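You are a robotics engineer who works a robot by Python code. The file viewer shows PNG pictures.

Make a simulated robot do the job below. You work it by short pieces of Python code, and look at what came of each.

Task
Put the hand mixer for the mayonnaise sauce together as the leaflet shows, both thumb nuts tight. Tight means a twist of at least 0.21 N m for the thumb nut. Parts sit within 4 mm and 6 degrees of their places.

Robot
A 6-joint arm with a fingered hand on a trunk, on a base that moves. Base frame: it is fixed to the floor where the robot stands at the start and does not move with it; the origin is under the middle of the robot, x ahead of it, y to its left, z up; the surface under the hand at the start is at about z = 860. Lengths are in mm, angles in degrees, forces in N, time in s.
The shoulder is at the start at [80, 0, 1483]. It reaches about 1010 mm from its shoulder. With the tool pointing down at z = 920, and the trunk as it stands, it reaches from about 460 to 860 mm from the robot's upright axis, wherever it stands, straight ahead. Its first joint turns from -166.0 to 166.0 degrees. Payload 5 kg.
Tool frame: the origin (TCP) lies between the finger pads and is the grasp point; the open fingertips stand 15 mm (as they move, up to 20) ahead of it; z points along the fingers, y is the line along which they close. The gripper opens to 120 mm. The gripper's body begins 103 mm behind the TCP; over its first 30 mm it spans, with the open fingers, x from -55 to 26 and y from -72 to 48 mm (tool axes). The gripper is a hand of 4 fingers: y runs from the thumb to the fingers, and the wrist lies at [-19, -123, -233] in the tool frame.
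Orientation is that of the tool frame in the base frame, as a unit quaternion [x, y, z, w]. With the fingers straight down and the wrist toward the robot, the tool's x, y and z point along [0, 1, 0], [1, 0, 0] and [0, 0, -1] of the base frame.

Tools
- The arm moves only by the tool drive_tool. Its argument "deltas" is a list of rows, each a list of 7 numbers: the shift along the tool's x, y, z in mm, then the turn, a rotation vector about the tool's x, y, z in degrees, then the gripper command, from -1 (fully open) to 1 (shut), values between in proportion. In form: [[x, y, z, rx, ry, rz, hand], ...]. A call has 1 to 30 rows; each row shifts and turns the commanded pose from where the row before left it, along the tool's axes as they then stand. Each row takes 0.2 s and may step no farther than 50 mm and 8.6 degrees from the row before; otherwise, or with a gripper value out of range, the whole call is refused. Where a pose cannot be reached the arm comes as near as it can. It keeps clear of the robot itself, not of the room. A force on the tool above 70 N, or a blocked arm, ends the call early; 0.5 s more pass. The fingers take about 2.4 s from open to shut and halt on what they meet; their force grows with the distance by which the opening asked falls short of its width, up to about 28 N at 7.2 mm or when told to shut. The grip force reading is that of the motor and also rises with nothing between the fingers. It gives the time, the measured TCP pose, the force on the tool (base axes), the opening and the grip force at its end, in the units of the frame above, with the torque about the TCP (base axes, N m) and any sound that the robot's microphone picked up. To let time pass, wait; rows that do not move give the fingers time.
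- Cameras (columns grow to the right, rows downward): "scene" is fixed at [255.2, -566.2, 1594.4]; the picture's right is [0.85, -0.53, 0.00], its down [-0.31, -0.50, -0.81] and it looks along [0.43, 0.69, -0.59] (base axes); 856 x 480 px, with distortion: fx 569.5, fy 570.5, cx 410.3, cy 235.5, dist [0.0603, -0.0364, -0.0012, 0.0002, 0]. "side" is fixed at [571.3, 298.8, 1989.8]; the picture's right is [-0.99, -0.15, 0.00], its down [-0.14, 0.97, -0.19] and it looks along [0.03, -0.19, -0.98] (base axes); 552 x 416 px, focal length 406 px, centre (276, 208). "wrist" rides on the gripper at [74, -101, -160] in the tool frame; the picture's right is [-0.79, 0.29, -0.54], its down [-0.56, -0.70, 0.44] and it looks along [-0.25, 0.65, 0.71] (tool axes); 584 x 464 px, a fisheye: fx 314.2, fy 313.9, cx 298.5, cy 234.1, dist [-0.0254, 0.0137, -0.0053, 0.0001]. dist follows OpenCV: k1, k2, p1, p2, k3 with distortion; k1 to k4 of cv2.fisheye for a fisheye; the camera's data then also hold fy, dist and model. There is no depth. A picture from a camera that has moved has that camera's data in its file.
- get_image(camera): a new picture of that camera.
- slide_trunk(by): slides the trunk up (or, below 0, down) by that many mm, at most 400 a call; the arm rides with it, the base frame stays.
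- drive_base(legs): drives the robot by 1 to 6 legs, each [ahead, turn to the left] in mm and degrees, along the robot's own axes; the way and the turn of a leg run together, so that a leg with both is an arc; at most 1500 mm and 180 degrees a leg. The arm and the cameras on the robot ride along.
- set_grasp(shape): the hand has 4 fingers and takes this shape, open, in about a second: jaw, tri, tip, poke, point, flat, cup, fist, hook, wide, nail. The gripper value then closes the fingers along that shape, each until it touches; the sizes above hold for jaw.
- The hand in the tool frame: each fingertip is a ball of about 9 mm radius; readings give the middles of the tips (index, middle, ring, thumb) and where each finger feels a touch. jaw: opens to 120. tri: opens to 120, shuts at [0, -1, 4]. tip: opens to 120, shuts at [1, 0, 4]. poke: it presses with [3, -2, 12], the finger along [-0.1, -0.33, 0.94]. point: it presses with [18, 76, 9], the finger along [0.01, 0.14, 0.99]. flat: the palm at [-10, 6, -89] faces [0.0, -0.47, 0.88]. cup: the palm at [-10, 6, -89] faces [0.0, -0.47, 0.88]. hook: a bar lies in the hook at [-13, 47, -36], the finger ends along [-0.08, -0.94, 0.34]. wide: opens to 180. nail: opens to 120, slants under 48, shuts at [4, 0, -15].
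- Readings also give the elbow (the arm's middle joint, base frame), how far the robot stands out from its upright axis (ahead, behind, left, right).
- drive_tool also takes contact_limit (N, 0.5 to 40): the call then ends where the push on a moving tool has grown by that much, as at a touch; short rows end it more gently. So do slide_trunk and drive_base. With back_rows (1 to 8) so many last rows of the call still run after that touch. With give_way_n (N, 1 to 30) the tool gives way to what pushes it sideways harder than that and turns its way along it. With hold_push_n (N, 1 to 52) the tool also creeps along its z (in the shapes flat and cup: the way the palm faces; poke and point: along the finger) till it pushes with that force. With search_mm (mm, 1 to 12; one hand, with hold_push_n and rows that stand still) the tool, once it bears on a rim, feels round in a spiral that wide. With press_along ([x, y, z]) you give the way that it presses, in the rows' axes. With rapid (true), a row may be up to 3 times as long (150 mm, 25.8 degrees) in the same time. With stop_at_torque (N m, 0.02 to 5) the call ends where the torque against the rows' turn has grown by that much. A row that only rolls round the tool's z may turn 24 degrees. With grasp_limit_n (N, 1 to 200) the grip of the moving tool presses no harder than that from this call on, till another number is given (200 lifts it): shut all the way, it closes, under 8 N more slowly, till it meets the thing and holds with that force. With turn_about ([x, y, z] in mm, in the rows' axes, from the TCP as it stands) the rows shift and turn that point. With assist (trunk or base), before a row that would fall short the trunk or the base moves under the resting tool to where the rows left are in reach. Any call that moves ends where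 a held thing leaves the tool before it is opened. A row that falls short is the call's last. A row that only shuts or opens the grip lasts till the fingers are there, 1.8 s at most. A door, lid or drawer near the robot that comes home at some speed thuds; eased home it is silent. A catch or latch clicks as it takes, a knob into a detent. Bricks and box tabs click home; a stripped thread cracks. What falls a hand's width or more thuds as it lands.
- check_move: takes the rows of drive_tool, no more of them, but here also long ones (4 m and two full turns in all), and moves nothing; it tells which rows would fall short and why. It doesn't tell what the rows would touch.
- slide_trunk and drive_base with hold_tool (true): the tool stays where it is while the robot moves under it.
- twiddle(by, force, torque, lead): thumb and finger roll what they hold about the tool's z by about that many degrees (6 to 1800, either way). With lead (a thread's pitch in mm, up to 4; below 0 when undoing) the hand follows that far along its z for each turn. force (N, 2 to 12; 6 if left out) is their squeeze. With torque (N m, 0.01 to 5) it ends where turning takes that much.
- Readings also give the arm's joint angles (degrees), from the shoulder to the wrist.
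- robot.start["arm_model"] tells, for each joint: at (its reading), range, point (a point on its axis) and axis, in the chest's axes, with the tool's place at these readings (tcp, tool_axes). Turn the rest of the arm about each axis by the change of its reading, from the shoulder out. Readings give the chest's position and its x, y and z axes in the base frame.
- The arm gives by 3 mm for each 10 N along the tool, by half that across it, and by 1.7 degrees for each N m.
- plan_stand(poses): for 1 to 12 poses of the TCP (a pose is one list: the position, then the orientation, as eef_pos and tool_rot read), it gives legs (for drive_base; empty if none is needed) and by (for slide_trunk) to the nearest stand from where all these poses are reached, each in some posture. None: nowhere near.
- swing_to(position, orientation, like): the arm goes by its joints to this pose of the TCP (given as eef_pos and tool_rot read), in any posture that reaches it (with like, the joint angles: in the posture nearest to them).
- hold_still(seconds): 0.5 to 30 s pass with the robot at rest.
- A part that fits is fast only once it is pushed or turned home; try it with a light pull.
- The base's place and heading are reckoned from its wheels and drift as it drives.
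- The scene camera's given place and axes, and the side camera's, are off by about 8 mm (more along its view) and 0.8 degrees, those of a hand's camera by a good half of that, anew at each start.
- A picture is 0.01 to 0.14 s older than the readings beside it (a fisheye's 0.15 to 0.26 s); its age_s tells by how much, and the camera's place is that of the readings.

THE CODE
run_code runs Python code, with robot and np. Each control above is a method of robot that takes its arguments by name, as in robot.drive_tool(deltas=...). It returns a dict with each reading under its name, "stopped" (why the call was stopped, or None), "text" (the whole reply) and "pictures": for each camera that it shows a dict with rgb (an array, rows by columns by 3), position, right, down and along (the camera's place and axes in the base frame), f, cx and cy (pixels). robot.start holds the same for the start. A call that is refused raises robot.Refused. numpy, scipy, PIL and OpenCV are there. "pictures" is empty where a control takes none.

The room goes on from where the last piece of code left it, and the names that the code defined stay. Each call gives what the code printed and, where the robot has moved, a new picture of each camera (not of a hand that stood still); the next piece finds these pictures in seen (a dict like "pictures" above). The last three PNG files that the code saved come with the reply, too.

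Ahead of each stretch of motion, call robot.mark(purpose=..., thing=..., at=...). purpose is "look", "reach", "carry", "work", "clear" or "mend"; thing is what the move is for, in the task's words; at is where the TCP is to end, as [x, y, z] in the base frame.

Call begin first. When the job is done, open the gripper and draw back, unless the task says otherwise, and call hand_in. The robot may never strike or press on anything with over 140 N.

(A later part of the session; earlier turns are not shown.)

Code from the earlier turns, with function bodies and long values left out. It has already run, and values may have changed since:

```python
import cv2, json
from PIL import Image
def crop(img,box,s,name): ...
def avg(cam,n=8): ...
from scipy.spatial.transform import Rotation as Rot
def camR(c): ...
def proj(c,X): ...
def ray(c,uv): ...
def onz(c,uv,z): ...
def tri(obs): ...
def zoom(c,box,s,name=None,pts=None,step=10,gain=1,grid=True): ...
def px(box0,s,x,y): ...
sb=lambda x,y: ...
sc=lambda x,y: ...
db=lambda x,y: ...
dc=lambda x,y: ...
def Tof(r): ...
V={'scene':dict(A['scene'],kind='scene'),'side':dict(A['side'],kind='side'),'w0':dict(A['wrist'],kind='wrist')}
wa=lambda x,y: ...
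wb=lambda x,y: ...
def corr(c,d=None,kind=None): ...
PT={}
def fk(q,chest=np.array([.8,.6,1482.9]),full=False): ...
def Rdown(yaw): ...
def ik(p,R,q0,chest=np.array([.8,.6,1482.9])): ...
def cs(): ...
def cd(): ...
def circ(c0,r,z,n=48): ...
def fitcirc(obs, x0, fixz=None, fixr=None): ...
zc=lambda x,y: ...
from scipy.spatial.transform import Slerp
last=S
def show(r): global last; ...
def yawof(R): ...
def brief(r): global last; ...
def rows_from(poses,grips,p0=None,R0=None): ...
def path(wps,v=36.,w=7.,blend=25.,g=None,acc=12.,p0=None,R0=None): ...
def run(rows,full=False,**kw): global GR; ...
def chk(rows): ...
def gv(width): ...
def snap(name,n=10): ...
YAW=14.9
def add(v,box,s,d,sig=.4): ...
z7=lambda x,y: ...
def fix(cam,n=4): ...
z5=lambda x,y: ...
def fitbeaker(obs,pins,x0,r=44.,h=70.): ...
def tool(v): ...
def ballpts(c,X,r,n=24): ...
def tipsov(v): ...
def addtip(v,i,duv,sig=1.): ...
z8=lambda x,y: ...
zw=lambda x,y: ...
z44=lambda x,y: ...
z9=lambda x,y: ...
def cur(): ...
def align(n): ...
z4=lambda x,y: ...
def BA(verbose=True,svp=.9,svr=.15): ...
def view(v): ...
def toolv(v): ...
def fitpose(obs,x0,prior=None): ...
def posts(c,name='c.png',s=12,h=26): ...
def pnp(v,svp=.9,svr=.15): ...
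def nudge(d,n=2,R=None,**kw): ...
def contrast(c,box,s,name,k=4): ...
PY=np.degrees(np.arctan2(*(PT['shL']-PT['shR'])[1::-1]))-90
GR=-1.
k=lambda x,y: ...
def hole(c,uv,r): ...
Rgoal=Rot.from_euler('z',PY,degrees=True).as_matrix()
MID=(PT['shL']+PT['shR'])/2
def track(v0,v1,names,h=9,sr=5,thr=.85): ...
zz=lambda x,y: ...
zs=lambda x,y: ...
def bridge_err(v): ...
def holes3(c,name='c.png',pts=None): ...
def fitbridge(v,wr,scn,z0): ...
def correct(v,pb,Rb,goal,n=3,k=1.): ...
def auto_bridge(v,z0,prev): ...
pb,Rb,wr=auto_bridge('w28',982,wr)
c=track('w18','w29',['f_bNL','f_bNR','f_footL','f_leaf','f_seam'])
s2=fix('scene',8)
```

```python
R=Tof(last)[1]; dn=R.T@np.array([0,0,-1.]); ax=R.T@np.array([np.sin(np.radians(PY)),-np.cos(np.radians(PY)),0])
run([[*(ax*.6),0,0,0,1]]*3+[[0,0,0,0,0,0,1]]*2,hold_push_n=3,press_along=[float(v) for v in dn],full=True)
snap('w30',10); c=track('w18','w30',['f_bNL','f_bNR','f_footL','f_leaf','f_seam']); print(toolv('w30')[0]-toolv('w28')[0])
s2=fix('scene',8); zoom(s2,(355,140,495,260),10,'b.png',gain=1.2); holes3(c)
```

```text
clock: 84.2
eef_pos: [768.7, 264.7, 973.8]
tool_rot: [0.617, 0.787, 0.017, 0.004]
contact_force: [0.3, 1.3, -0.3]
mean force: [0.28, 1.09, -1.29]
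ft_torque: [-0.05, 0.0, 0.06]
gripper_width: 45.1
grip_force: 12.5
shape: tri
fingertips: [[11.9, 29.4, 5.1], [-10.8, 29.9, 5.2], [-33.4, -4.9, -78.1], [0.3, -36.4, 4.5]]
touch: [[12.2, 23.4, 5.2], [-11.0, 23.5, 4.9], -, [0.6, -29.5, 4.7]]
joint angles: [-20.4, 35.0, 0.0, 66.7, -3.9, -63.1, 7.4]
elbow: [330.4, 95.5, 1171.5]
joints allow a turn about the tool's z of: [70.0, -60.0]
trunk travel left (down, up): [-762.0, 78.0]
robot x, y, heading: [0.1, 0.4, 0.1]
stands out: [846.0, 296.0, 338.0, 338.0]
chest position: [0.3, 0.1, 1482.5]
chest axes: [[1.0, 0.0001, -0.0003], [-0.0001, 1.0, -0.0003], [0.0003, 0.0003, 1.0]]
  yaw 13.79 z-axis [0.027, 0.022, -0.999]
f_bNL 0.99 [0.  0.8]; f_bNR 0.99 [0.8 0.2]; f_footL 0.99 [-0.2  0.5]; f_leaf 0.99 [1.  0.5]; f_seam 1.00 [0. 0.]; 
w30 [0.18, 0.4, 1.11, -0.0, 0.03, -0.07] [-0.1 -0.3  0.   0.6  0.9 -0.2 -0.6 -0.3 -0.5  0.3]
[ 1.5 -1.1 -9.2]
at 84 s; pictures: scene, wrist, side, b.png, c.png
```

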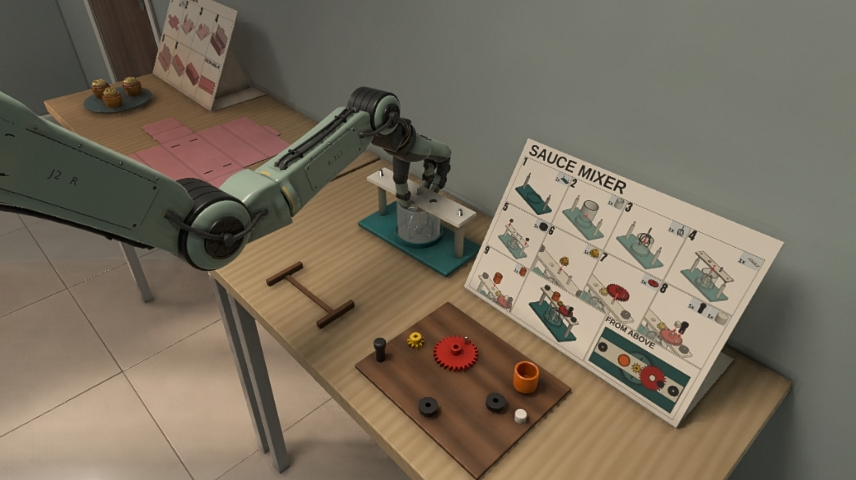

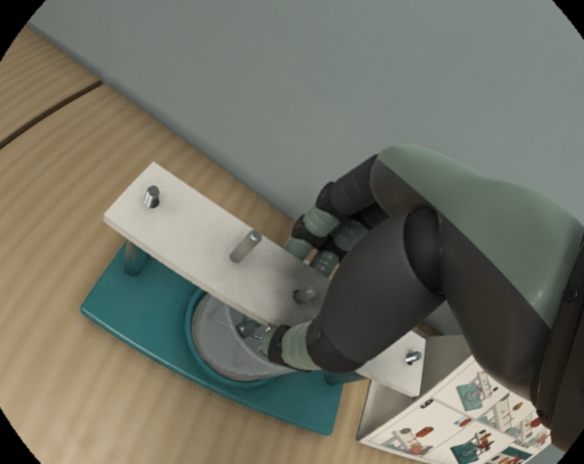

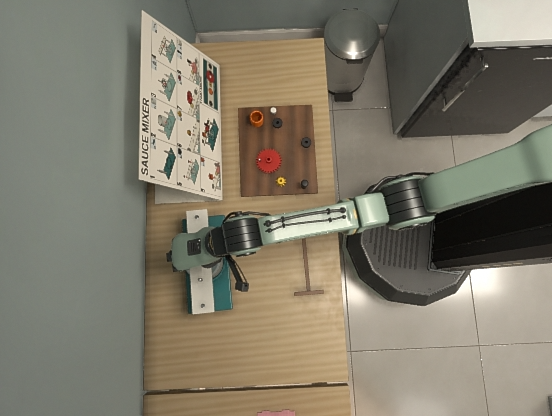

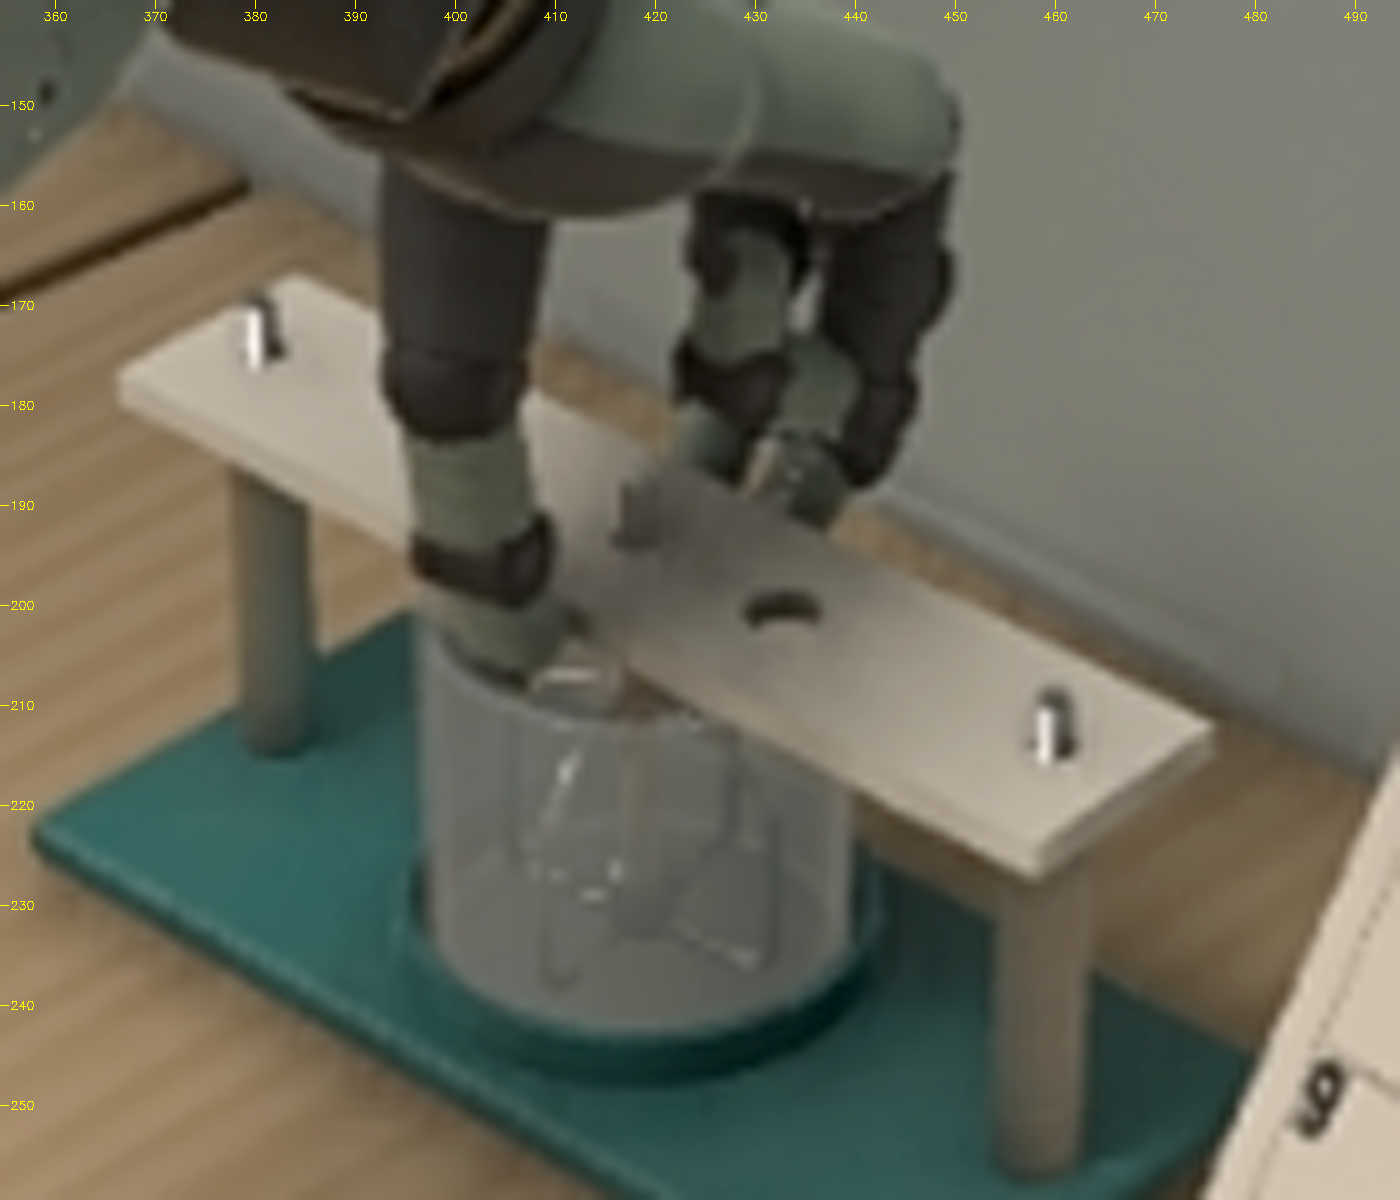

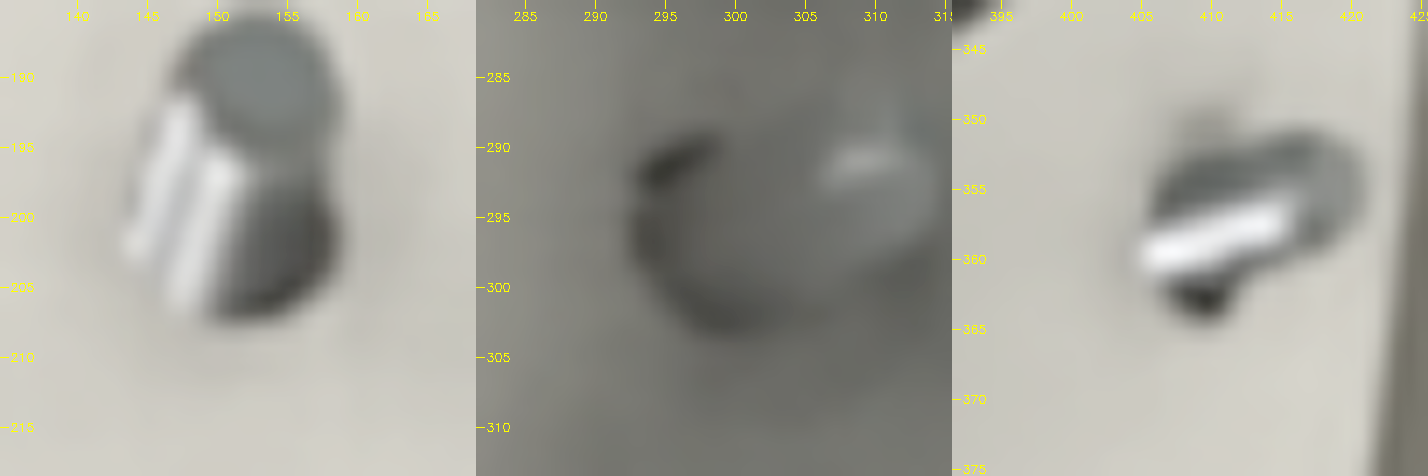

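```python
nudge([0,.3,-7],6,contact_limit=3,full=True)
snap('w31',10); c=track('w18','w31',['f_bNL','f_bNR','f_footL','f_leaf','f_seam']); print(toolv('w31')[0]-toolv('w28')[0])
s2=fix('scene',8); zoom(s2,(355,140,495,260),10,'b.png',gain=1.2)
```

```text
clock: 85.7
eef_pos: [770.3, 266.1, 969.7]
tool_rot: [0.617, 0.787, 0.017, 0.003]
contact_force: [-1.9, 1.2, 0.9]
ft_torque: [0.0, -0.04, 0.03]
gripper_width: 45.8
grip_force: 12.1
shape: tri
fingertips: [[12.0, 29.0, 4.4], [-11.6, 29.7, 3.8], [-33.4, -4.9, -78.1], [0.6, -36.9, 2.7]]
touch: [[12.6, 23.6, 4.9], [-11.6, 23.7, 4.7], -, [1.6, -29.0, 3.0]]
joint angles: [-20.4, 35.2, 0.0, 65.8, -3.9, -62.3, 7.5]
elbow: [330.4, 95.5, 1171.5]
joints allow a turn about the tool's z of: [70.0, -60.0]
trunk travel left (down, up): [-762.0, 78.0]
robot x, y, heading: [0.1, 0.4, 0.1]
stands out: [847.0, 296.0, 338.0, 338.0]
chest position: [-0.3, 0.1, 1482.5]
chest axes: [[1.0, 0.0001, 0.0002], [-0.0001, 1.0, -0.0003], [-0.0002, 0.0003, 1.0]]
stopped in row 5: the force on the tool changed by as much as was asked; the commanded pose now lies on the row's line, as far along as the tool got
  yaw 13.79 z-axis [0.026, 0.023, -0.999]
f_bNL 0.99 [0.2 0. ]; f_bNR 1.00 [ 1.  -0.2]; f_footL 0.98 [0.2 0. ]; f_leaf 0.99 [1.  0.2]; f_seam 0.99 [0.2 0. ]; 
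w31 [-0.51, -0.35, 0.93, -0.02, 0.06, -0.07] [ 0.1  0.1 -0.3  0.8  0.4 -0.2 -0.3 -0.7 -0.2 -0.1]
[  2.2  -1.1 -13.5]
at 86 s; pictures: scene, wrist, side, b.png
```

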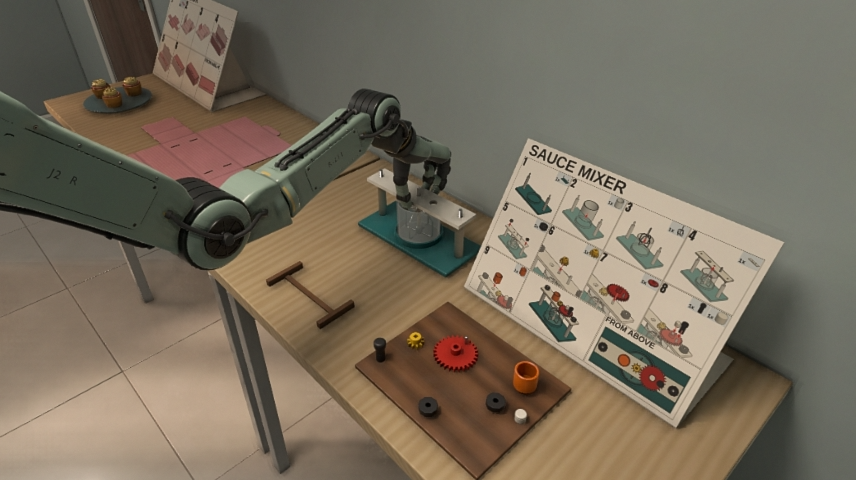

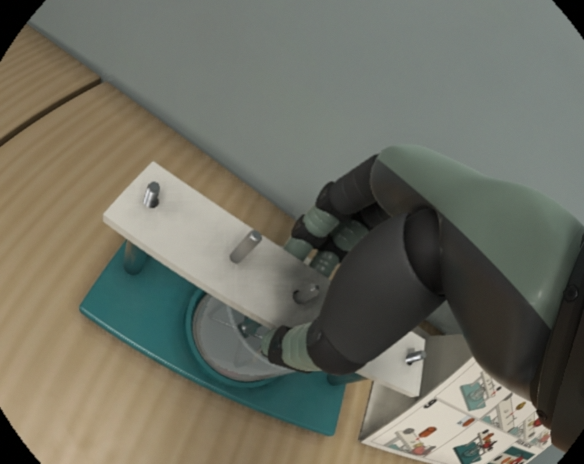

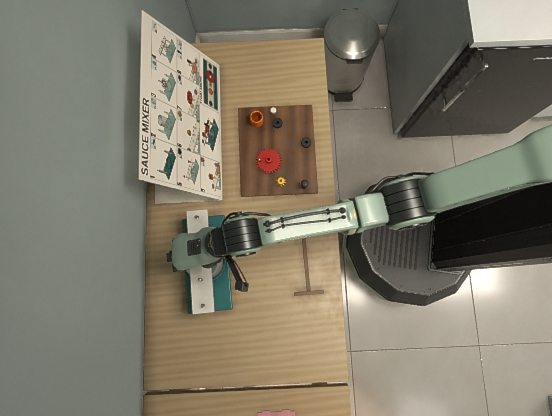

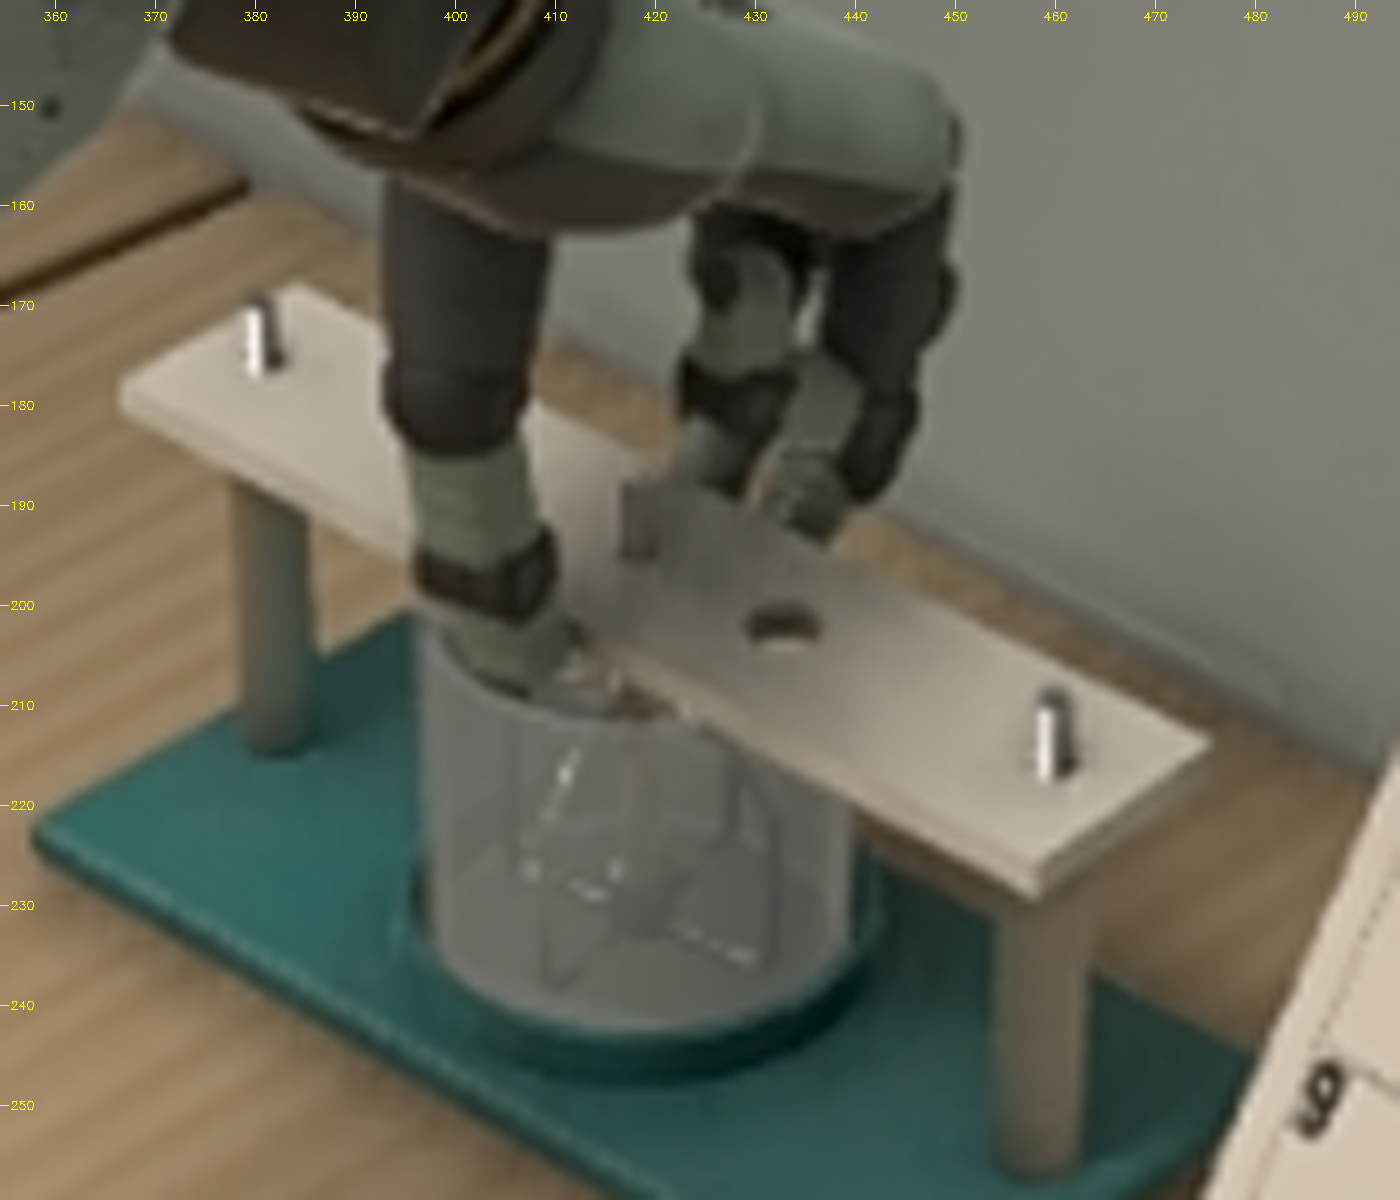

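```python
robot.mark(purpose='clear',thing='bridge',at=[740,250,1025])
run([[0,0,0,0,0,0,gv(57)]])
pT,RT=cur()
run(path([(pT+[0,0,12],RT,gv(60)),(pT+[0,0,42],YAW,gv(66)),([745,240,1028],YAW,gv(80))],p0=pT,R0=RT,v=22,acc=6,blend=10))
snap('w32',14); c=view('w32'); zoom(c,(100,150,460,420),4,'a.png',step=20,pts=proj(c,[PT[k] for k in ['postL','postR','wtop']]))
s2=fix('scene',8); zoom(s2,(355,140,495,260),10,'b.png',gain=1.2,pts=proj(s2,[MID+Rgoal@np.array(m) for m in [(-26,128,8),(-26,-128,8),(26,-128,8),(26,128,8),(0,-40,8)]]))
```

```text
t 87.4 pos [772.9 263.4 972.4] yaw 13.5 tilt [1.9 1.3] F [2.8, 1.8, 3.5] T [0.0, -0.1, 0.01] w 58.8 gf 0.1 stop None
t 89.2 pos [ 744.2  239.9 1024. ] yaw 14.8 tilt [-0.2 -0.3] F [-0.2, 0.6, -0.1] T [0.01, -0.01, -0.03] w 79.0 gf 0.0 stop None
at 89 s; pictures: scene, wrist, side, a.png, b.png
```

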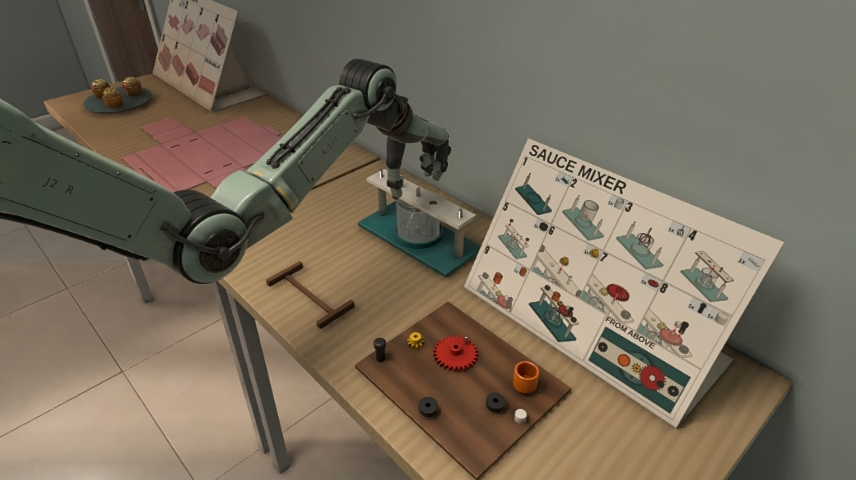

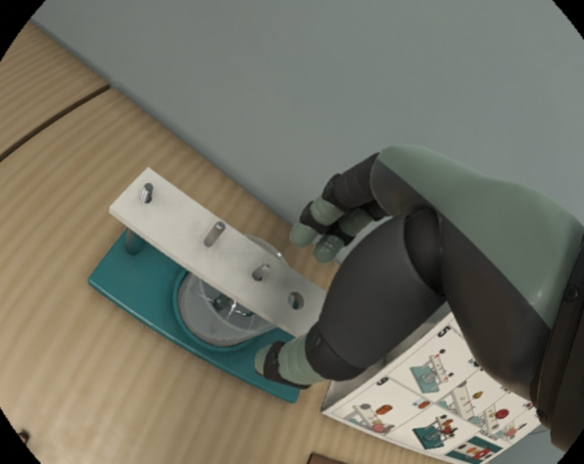

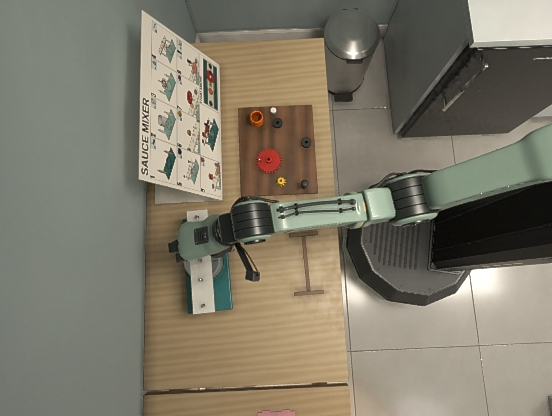

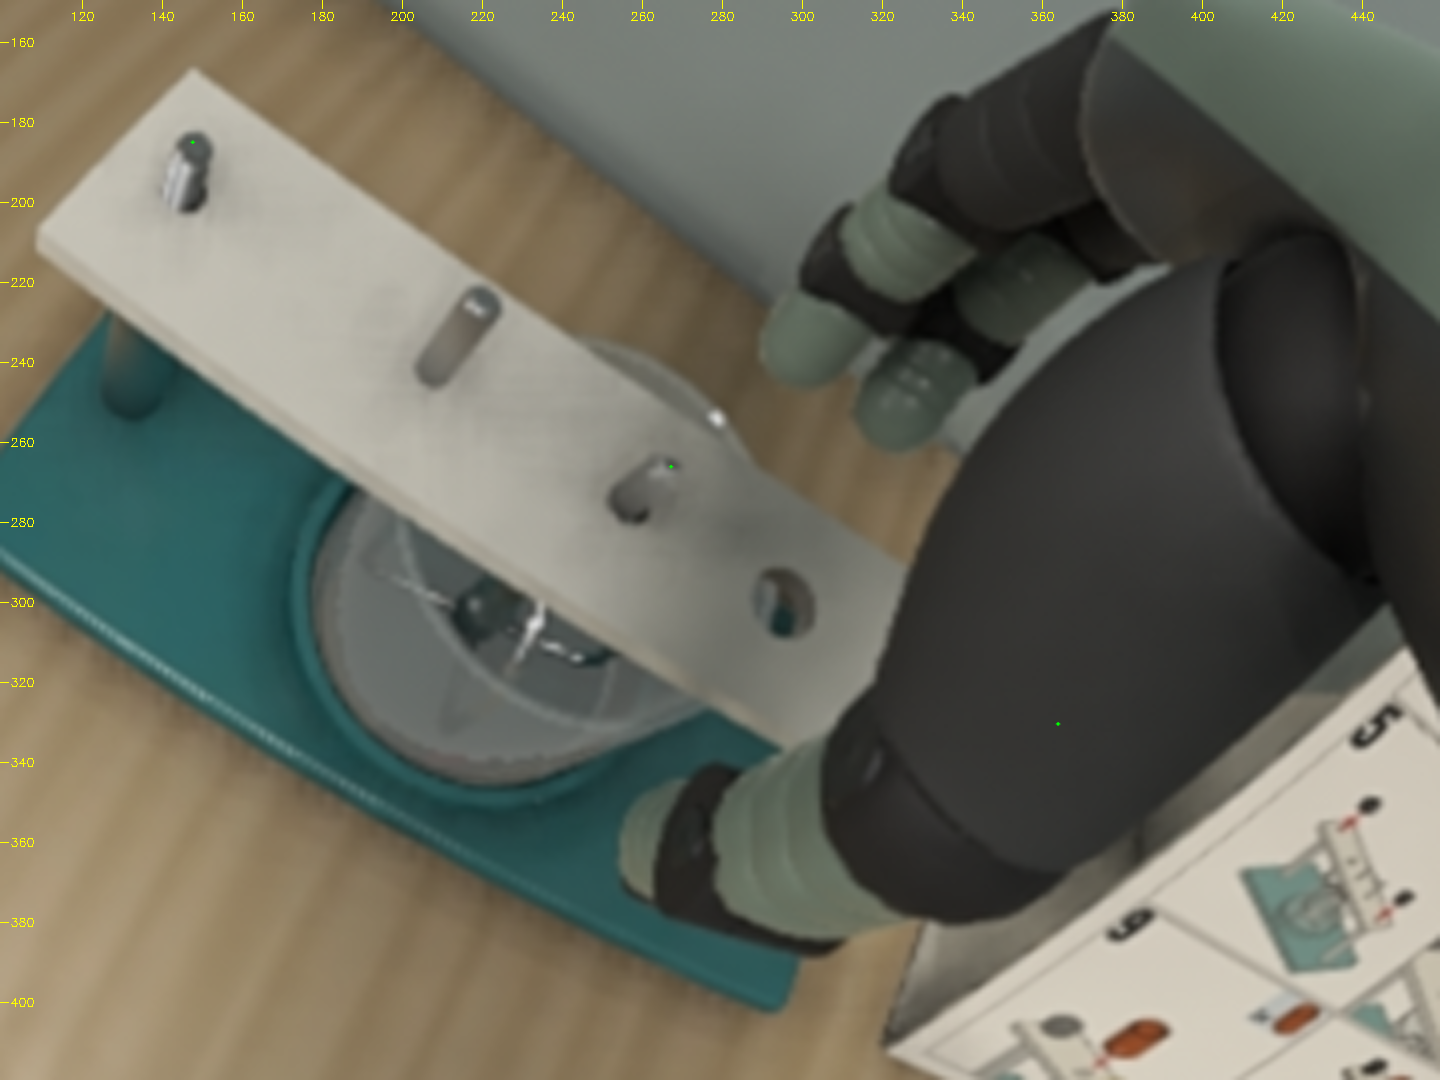

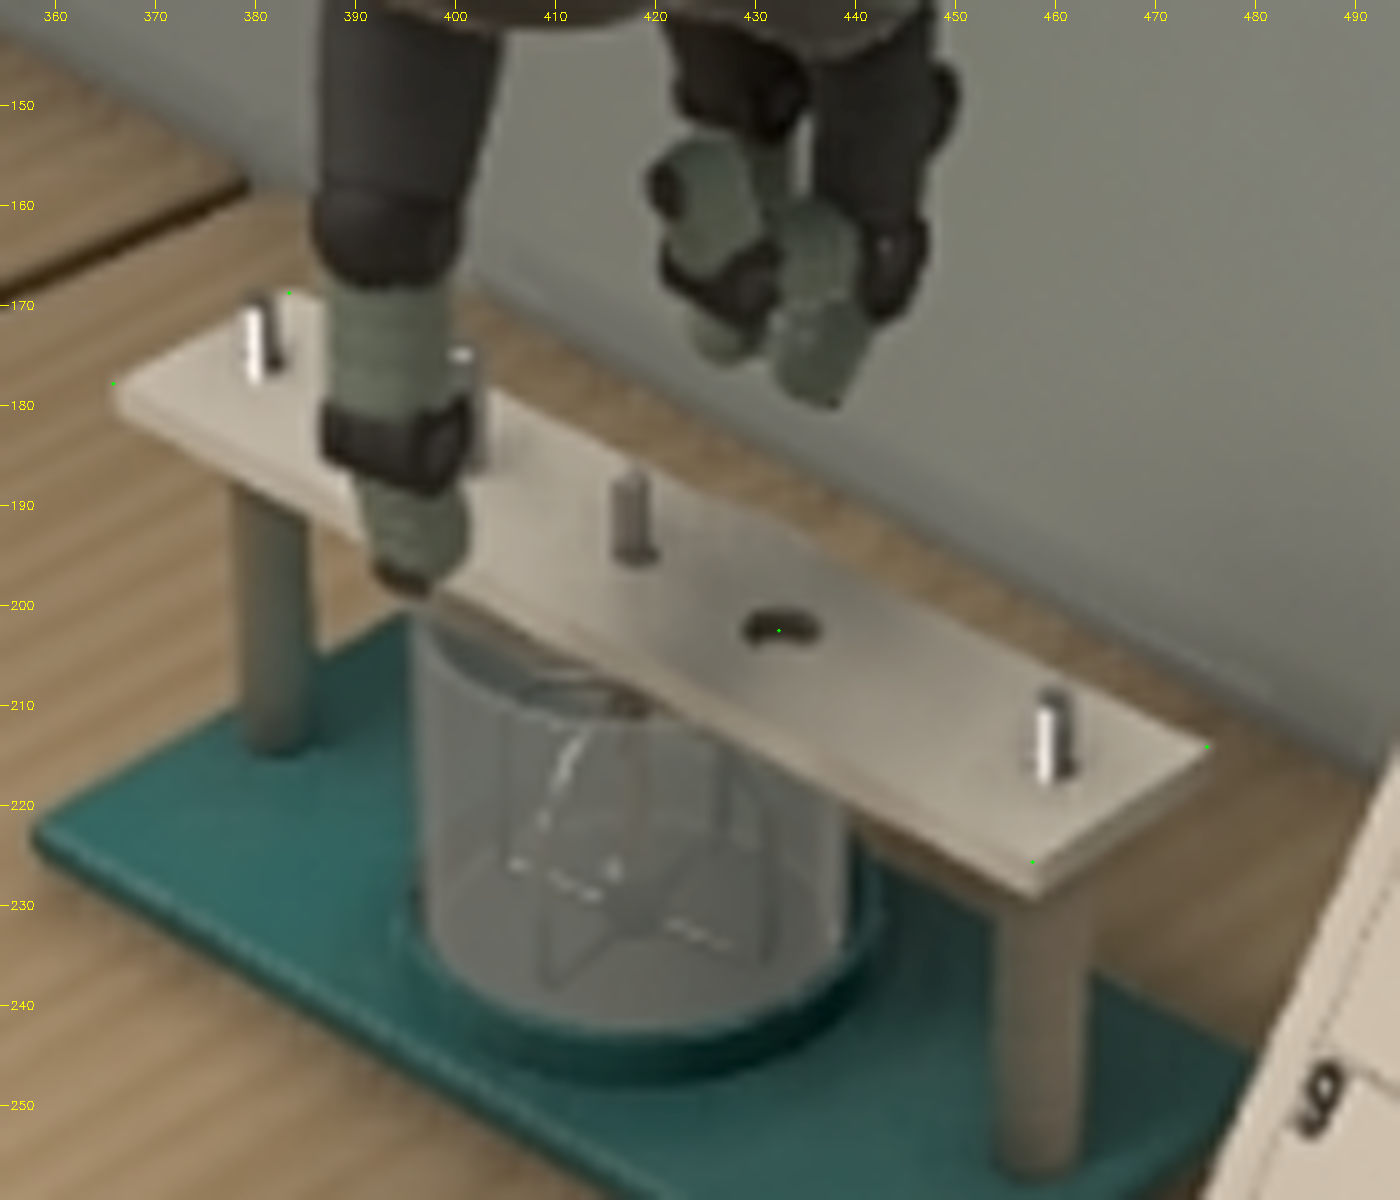

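```python
robot.mark(purpose='reach',thing='thumb nut',at=[546.5,-117.8,880])
brief(robot.set_grasp(shape='tip')); GR=-1.
pT,RT=cur(); NA=PT['nutA']
rows=path([([640,90,1020],8.,gv(90)),([NA[0],NA[1],960],0.,gv(54)),([NA[0],NA[1],910],0.,gv(50))],p0=pT,R0=RT,blend=35); chk(rows); run(rows)
snap('w33',16); c=view('w33'); zoom(c,(90,60,420,400),4,'a.png',step=20,gain=1.3,pts=proj(c,[PT[k] for k in ['nutA','nutB','pinion','gear','crank','knob','cap','cup','tNL','tFL']])); print(toolv('w33')[0])
zoom(c,(235,265,315,345),14,'b.png',gain=1.8,step=5)
```

```text
t 90.1 pos [ 744.5  240.1 1024. ] yaw 14.8 tilt [-0.1 -0.3] F [-0.1, 0.6, -0.1] T [0.01, -0.03, 0.03] w 109.3 gf 0.0 stop None
every row is in reach
fingertips at the last pose, as now bent (base frame): [[617.0, -118.0, 909.0], [543.0, -130.0, 964.0], [540.0, -151.0, 978.0], [478.0, -118.0, 910.0]]
t 93.7 pos [ 547.4 -118.8  909.9] yaw -0.0 tilt [0.2 0.2] F [0.5, 0.4, 0.6] T [0.02, -0.01, 0.02] w 46.2 gf 0.0 stop None
[ 546.8 -118.4  909.3]
at 94 s; pictures: scene, wrist, side, a.png, b.png
```

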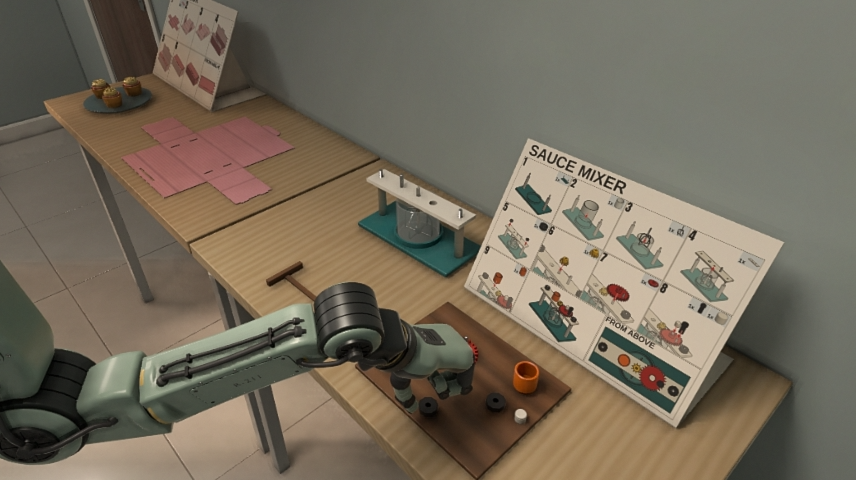

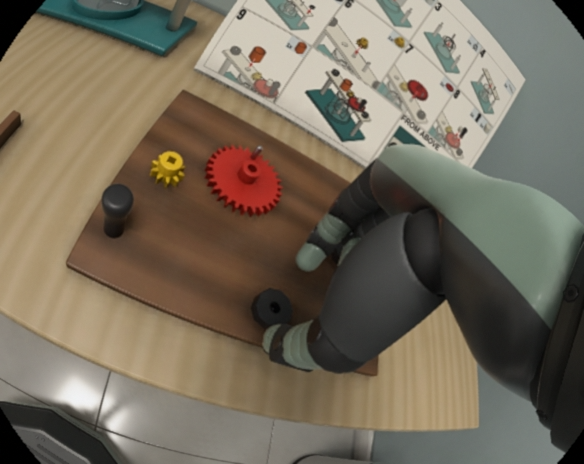

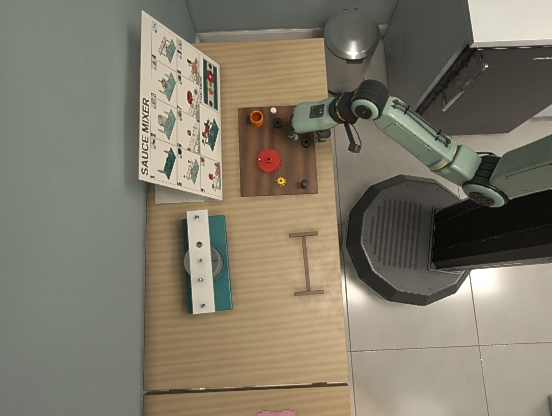

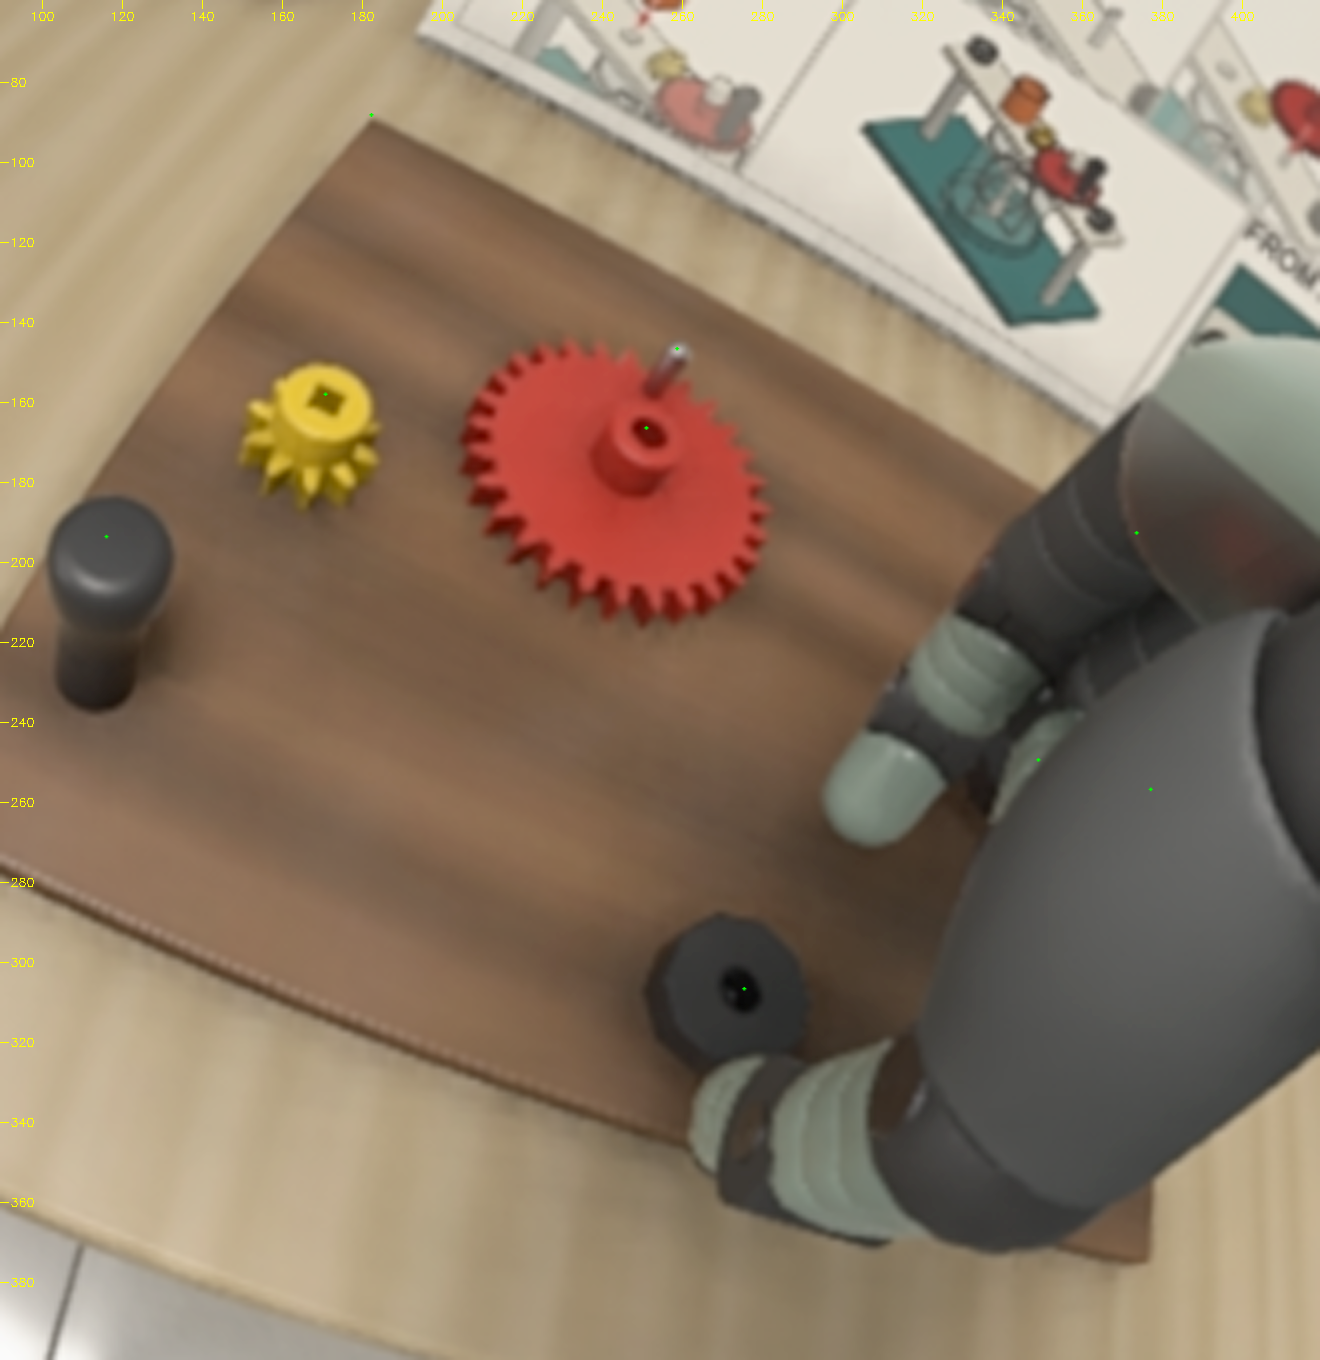

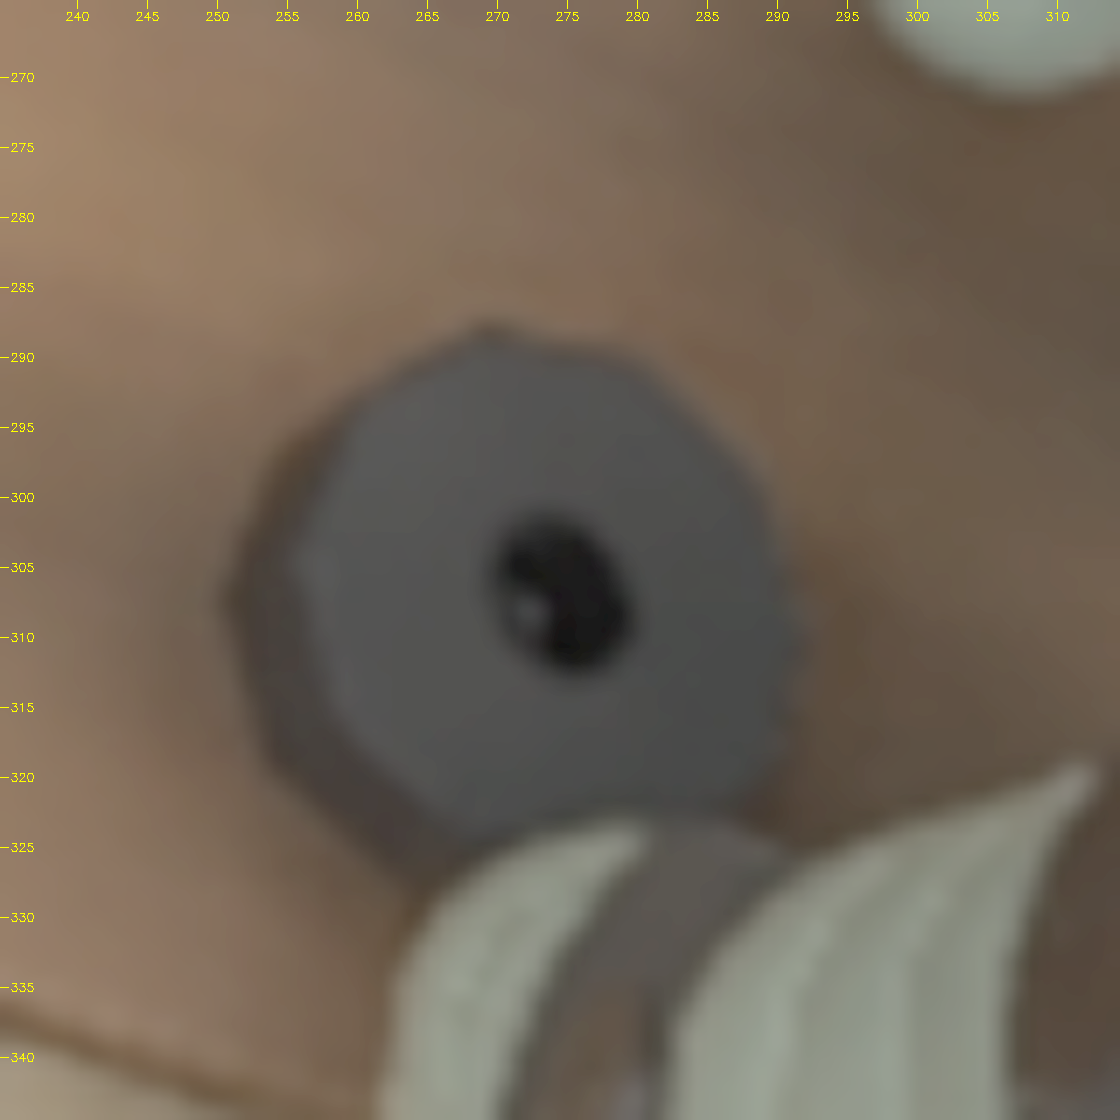

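```python
add('w33',(90,60),4,dict(pinion=(326.5,400),gear=(648,432),crank=(679,351,.6),knob=(110,541,.8),tFL=(372,119,.6),tNR=(1149,1258,.8)),.35)
add('w33',(235,265),14,dict(nutA=(562,593)),.3)
BA(['nutA','nutB','pinion','gear','crank','knob','cap','cup','tNL'])
def topview(c,ctr,z,half,s,gain=1.3,ticks=5):
    """picture of the plane z seen from above; up = +x, left = +y"""
    n=int(2*half*s); g=(np.arange(n)+.5)/s-half; X=np.stack([ctr[0]-g[:,None]+0*g[None],ctr[1]-g[None]+0*g[:,None],np.full((n,n),z)],-1)
    uv=proj(c,X.reshape(-1,3)).astype(np.float32).reshape(n,n,2); im=cv2.remap(c['rgb'],uv[...,0],uv[...,1],cv2.INTER_CUBIC); im=(255*(im/255.)**(1/gain)).astype(np.uint8)
    for k in range(-int(half//ticks),int(half//ticks)+1):
        q=int((half+k*ticks)*s); cv2.line(im,(q,0),(q,7),(0,255,255)); cv2.line(im,(0,q),(7,q),(0,255,255))
    cv2.circle(im,(n//2,n//2),2,(0,255,0),-1); return im
c=view('w33')
Image.fromarray(np.hstack([topview(c,PT['nutA'],PT['nutA'][2],22,16,1.8),topview(c,PT['pinion'],PT['pinion'][2],22,16,1.)])).save('a.png')
c22=view('w22'); n=PT['nutA']
a=zoom(c22,(465,422,500,458),20,gain=1.8,step=5,pts=proj(c22,np.vstack([circ(n,15.5,n[2],16),circ(n,15.5,n[2]-12,16)])))
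b=zoom(cs(),(410,390,446,426),20,gain=1.8,step=5,pts=proj(cs(),np.vstack([circ(n,15.5,n[2],16),circ(n,15.5,n[2]-12,16)])))
Image.fromarray(np.hstack([a,b])).save('b.png')
```

```text
wrist [1.32, 3.24, 1.37, -0.13, 0.15, -0.03]
cap [ 655.5 -201.2  877.7] [1.4 1.2 1.6]
crank [671.2 -43.4 886.4] [1.4 1.  1.5]
cup [ 697.6 -161.   906.9] [1.5 1.2 1.6]
gear [645.9 -48.8 883.8] [1.3 0.9 1.5]
knob [536.1  10.4 904.6] [1.2 0.9 1.5]
nutA [ 546.7 -117.5  879.8] [1.3 1.  1.5]
nutB [ 637.5 -164.7  879.9] [1.4 1.2 1.5]
pinion [602.5   7.2 882.1] [1.2 0.9 1.5]
tNL [493.8  21.1 862.5] [1.2 1.  1.5]
scene rms 0.19 [0] [('ring', [-0.9, -0.1])]
side rms 0.38 [0] [('postL', [-1.1, 0.1]), ('postR', [-1.0, -0.7])]
at 94 s; pictures: a.png, b.png
```

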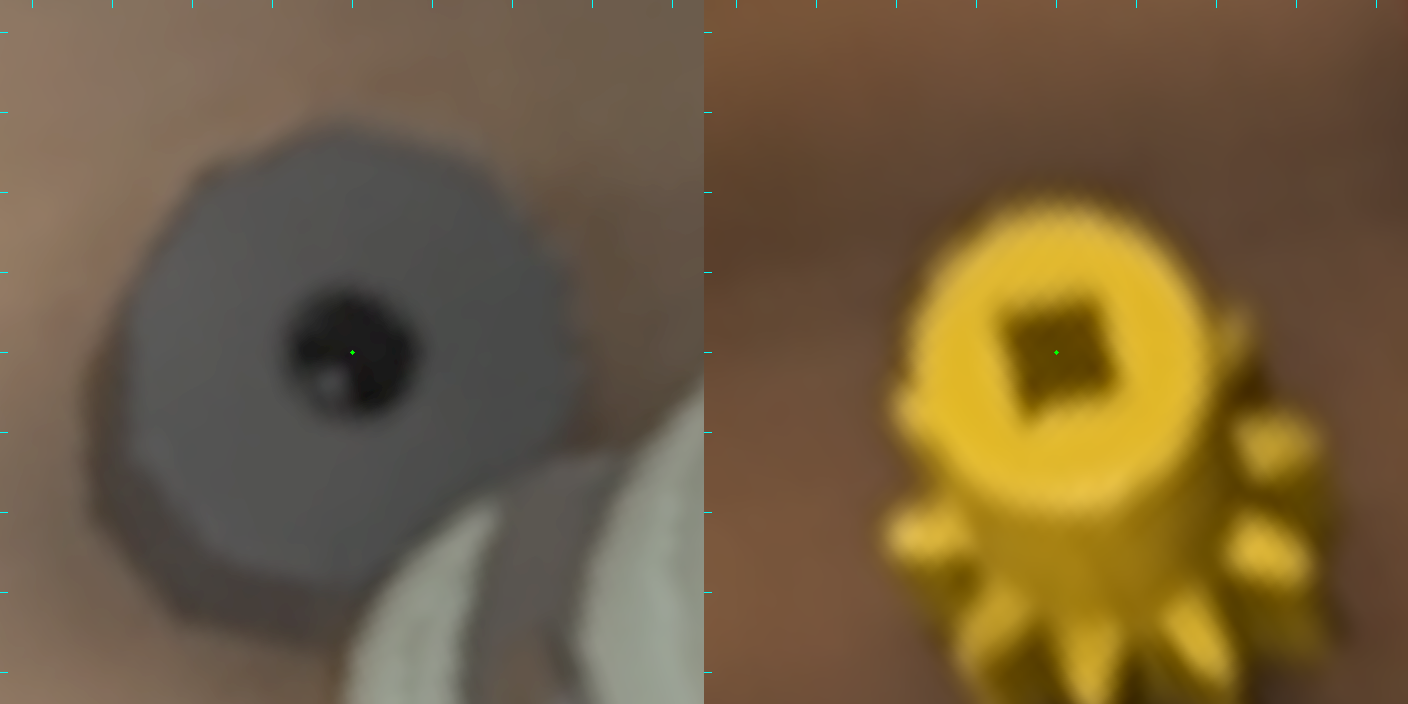

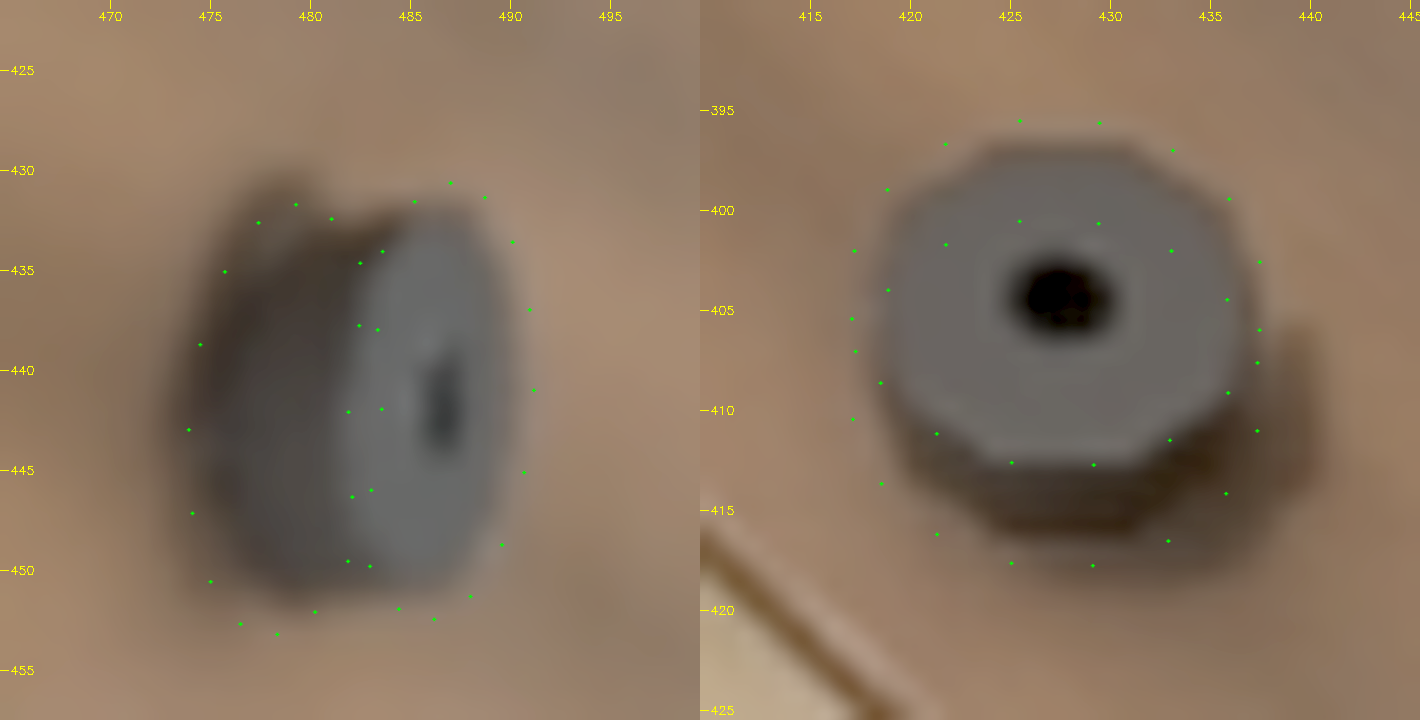

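```python
pT,RT=toolv('w33'); NA=PT['nutA']; tg=NA-Rdown(21)@np.array([.8,-.5,0]); tg[2]=881.
run(path([(tg+[0,0,8],21.,gv(42)),(tg,21.,gv(38))],p0=pT,R0=RT,v=14,acc=5,w=8,blend=4))
snap('w34',8); c=view('w34'); pT,RT=toolv('w34'); print(pT,(NA-pT)@RT,last['fingertips'])
zoom(c,(240,230,360,360),8,'a.png',gain=1.6,pts=np.vstack([proj(c,[NA]),tipsov('w34')]))
```

```text
t 95.4 pos [ 548.3 -118.   884.8] yaw 21.0 tilt [-0.  -0.4] F [-0.7, 0.6, 0.0] T [0.0, 0.02, 0.01] w 40.6 gf 0.0 stop None
[ 547.4 -118.3  884.2] [ 1.1 -0.3  4.4] [[0.0, 28.9, 5.2], [-11.4, -5.0, -55.9], [-32.9, -8.1, -65.9], [-0.9, -30.0, 3.3]]
at 95 s; pictures: scene, wrist, side, a.png
```

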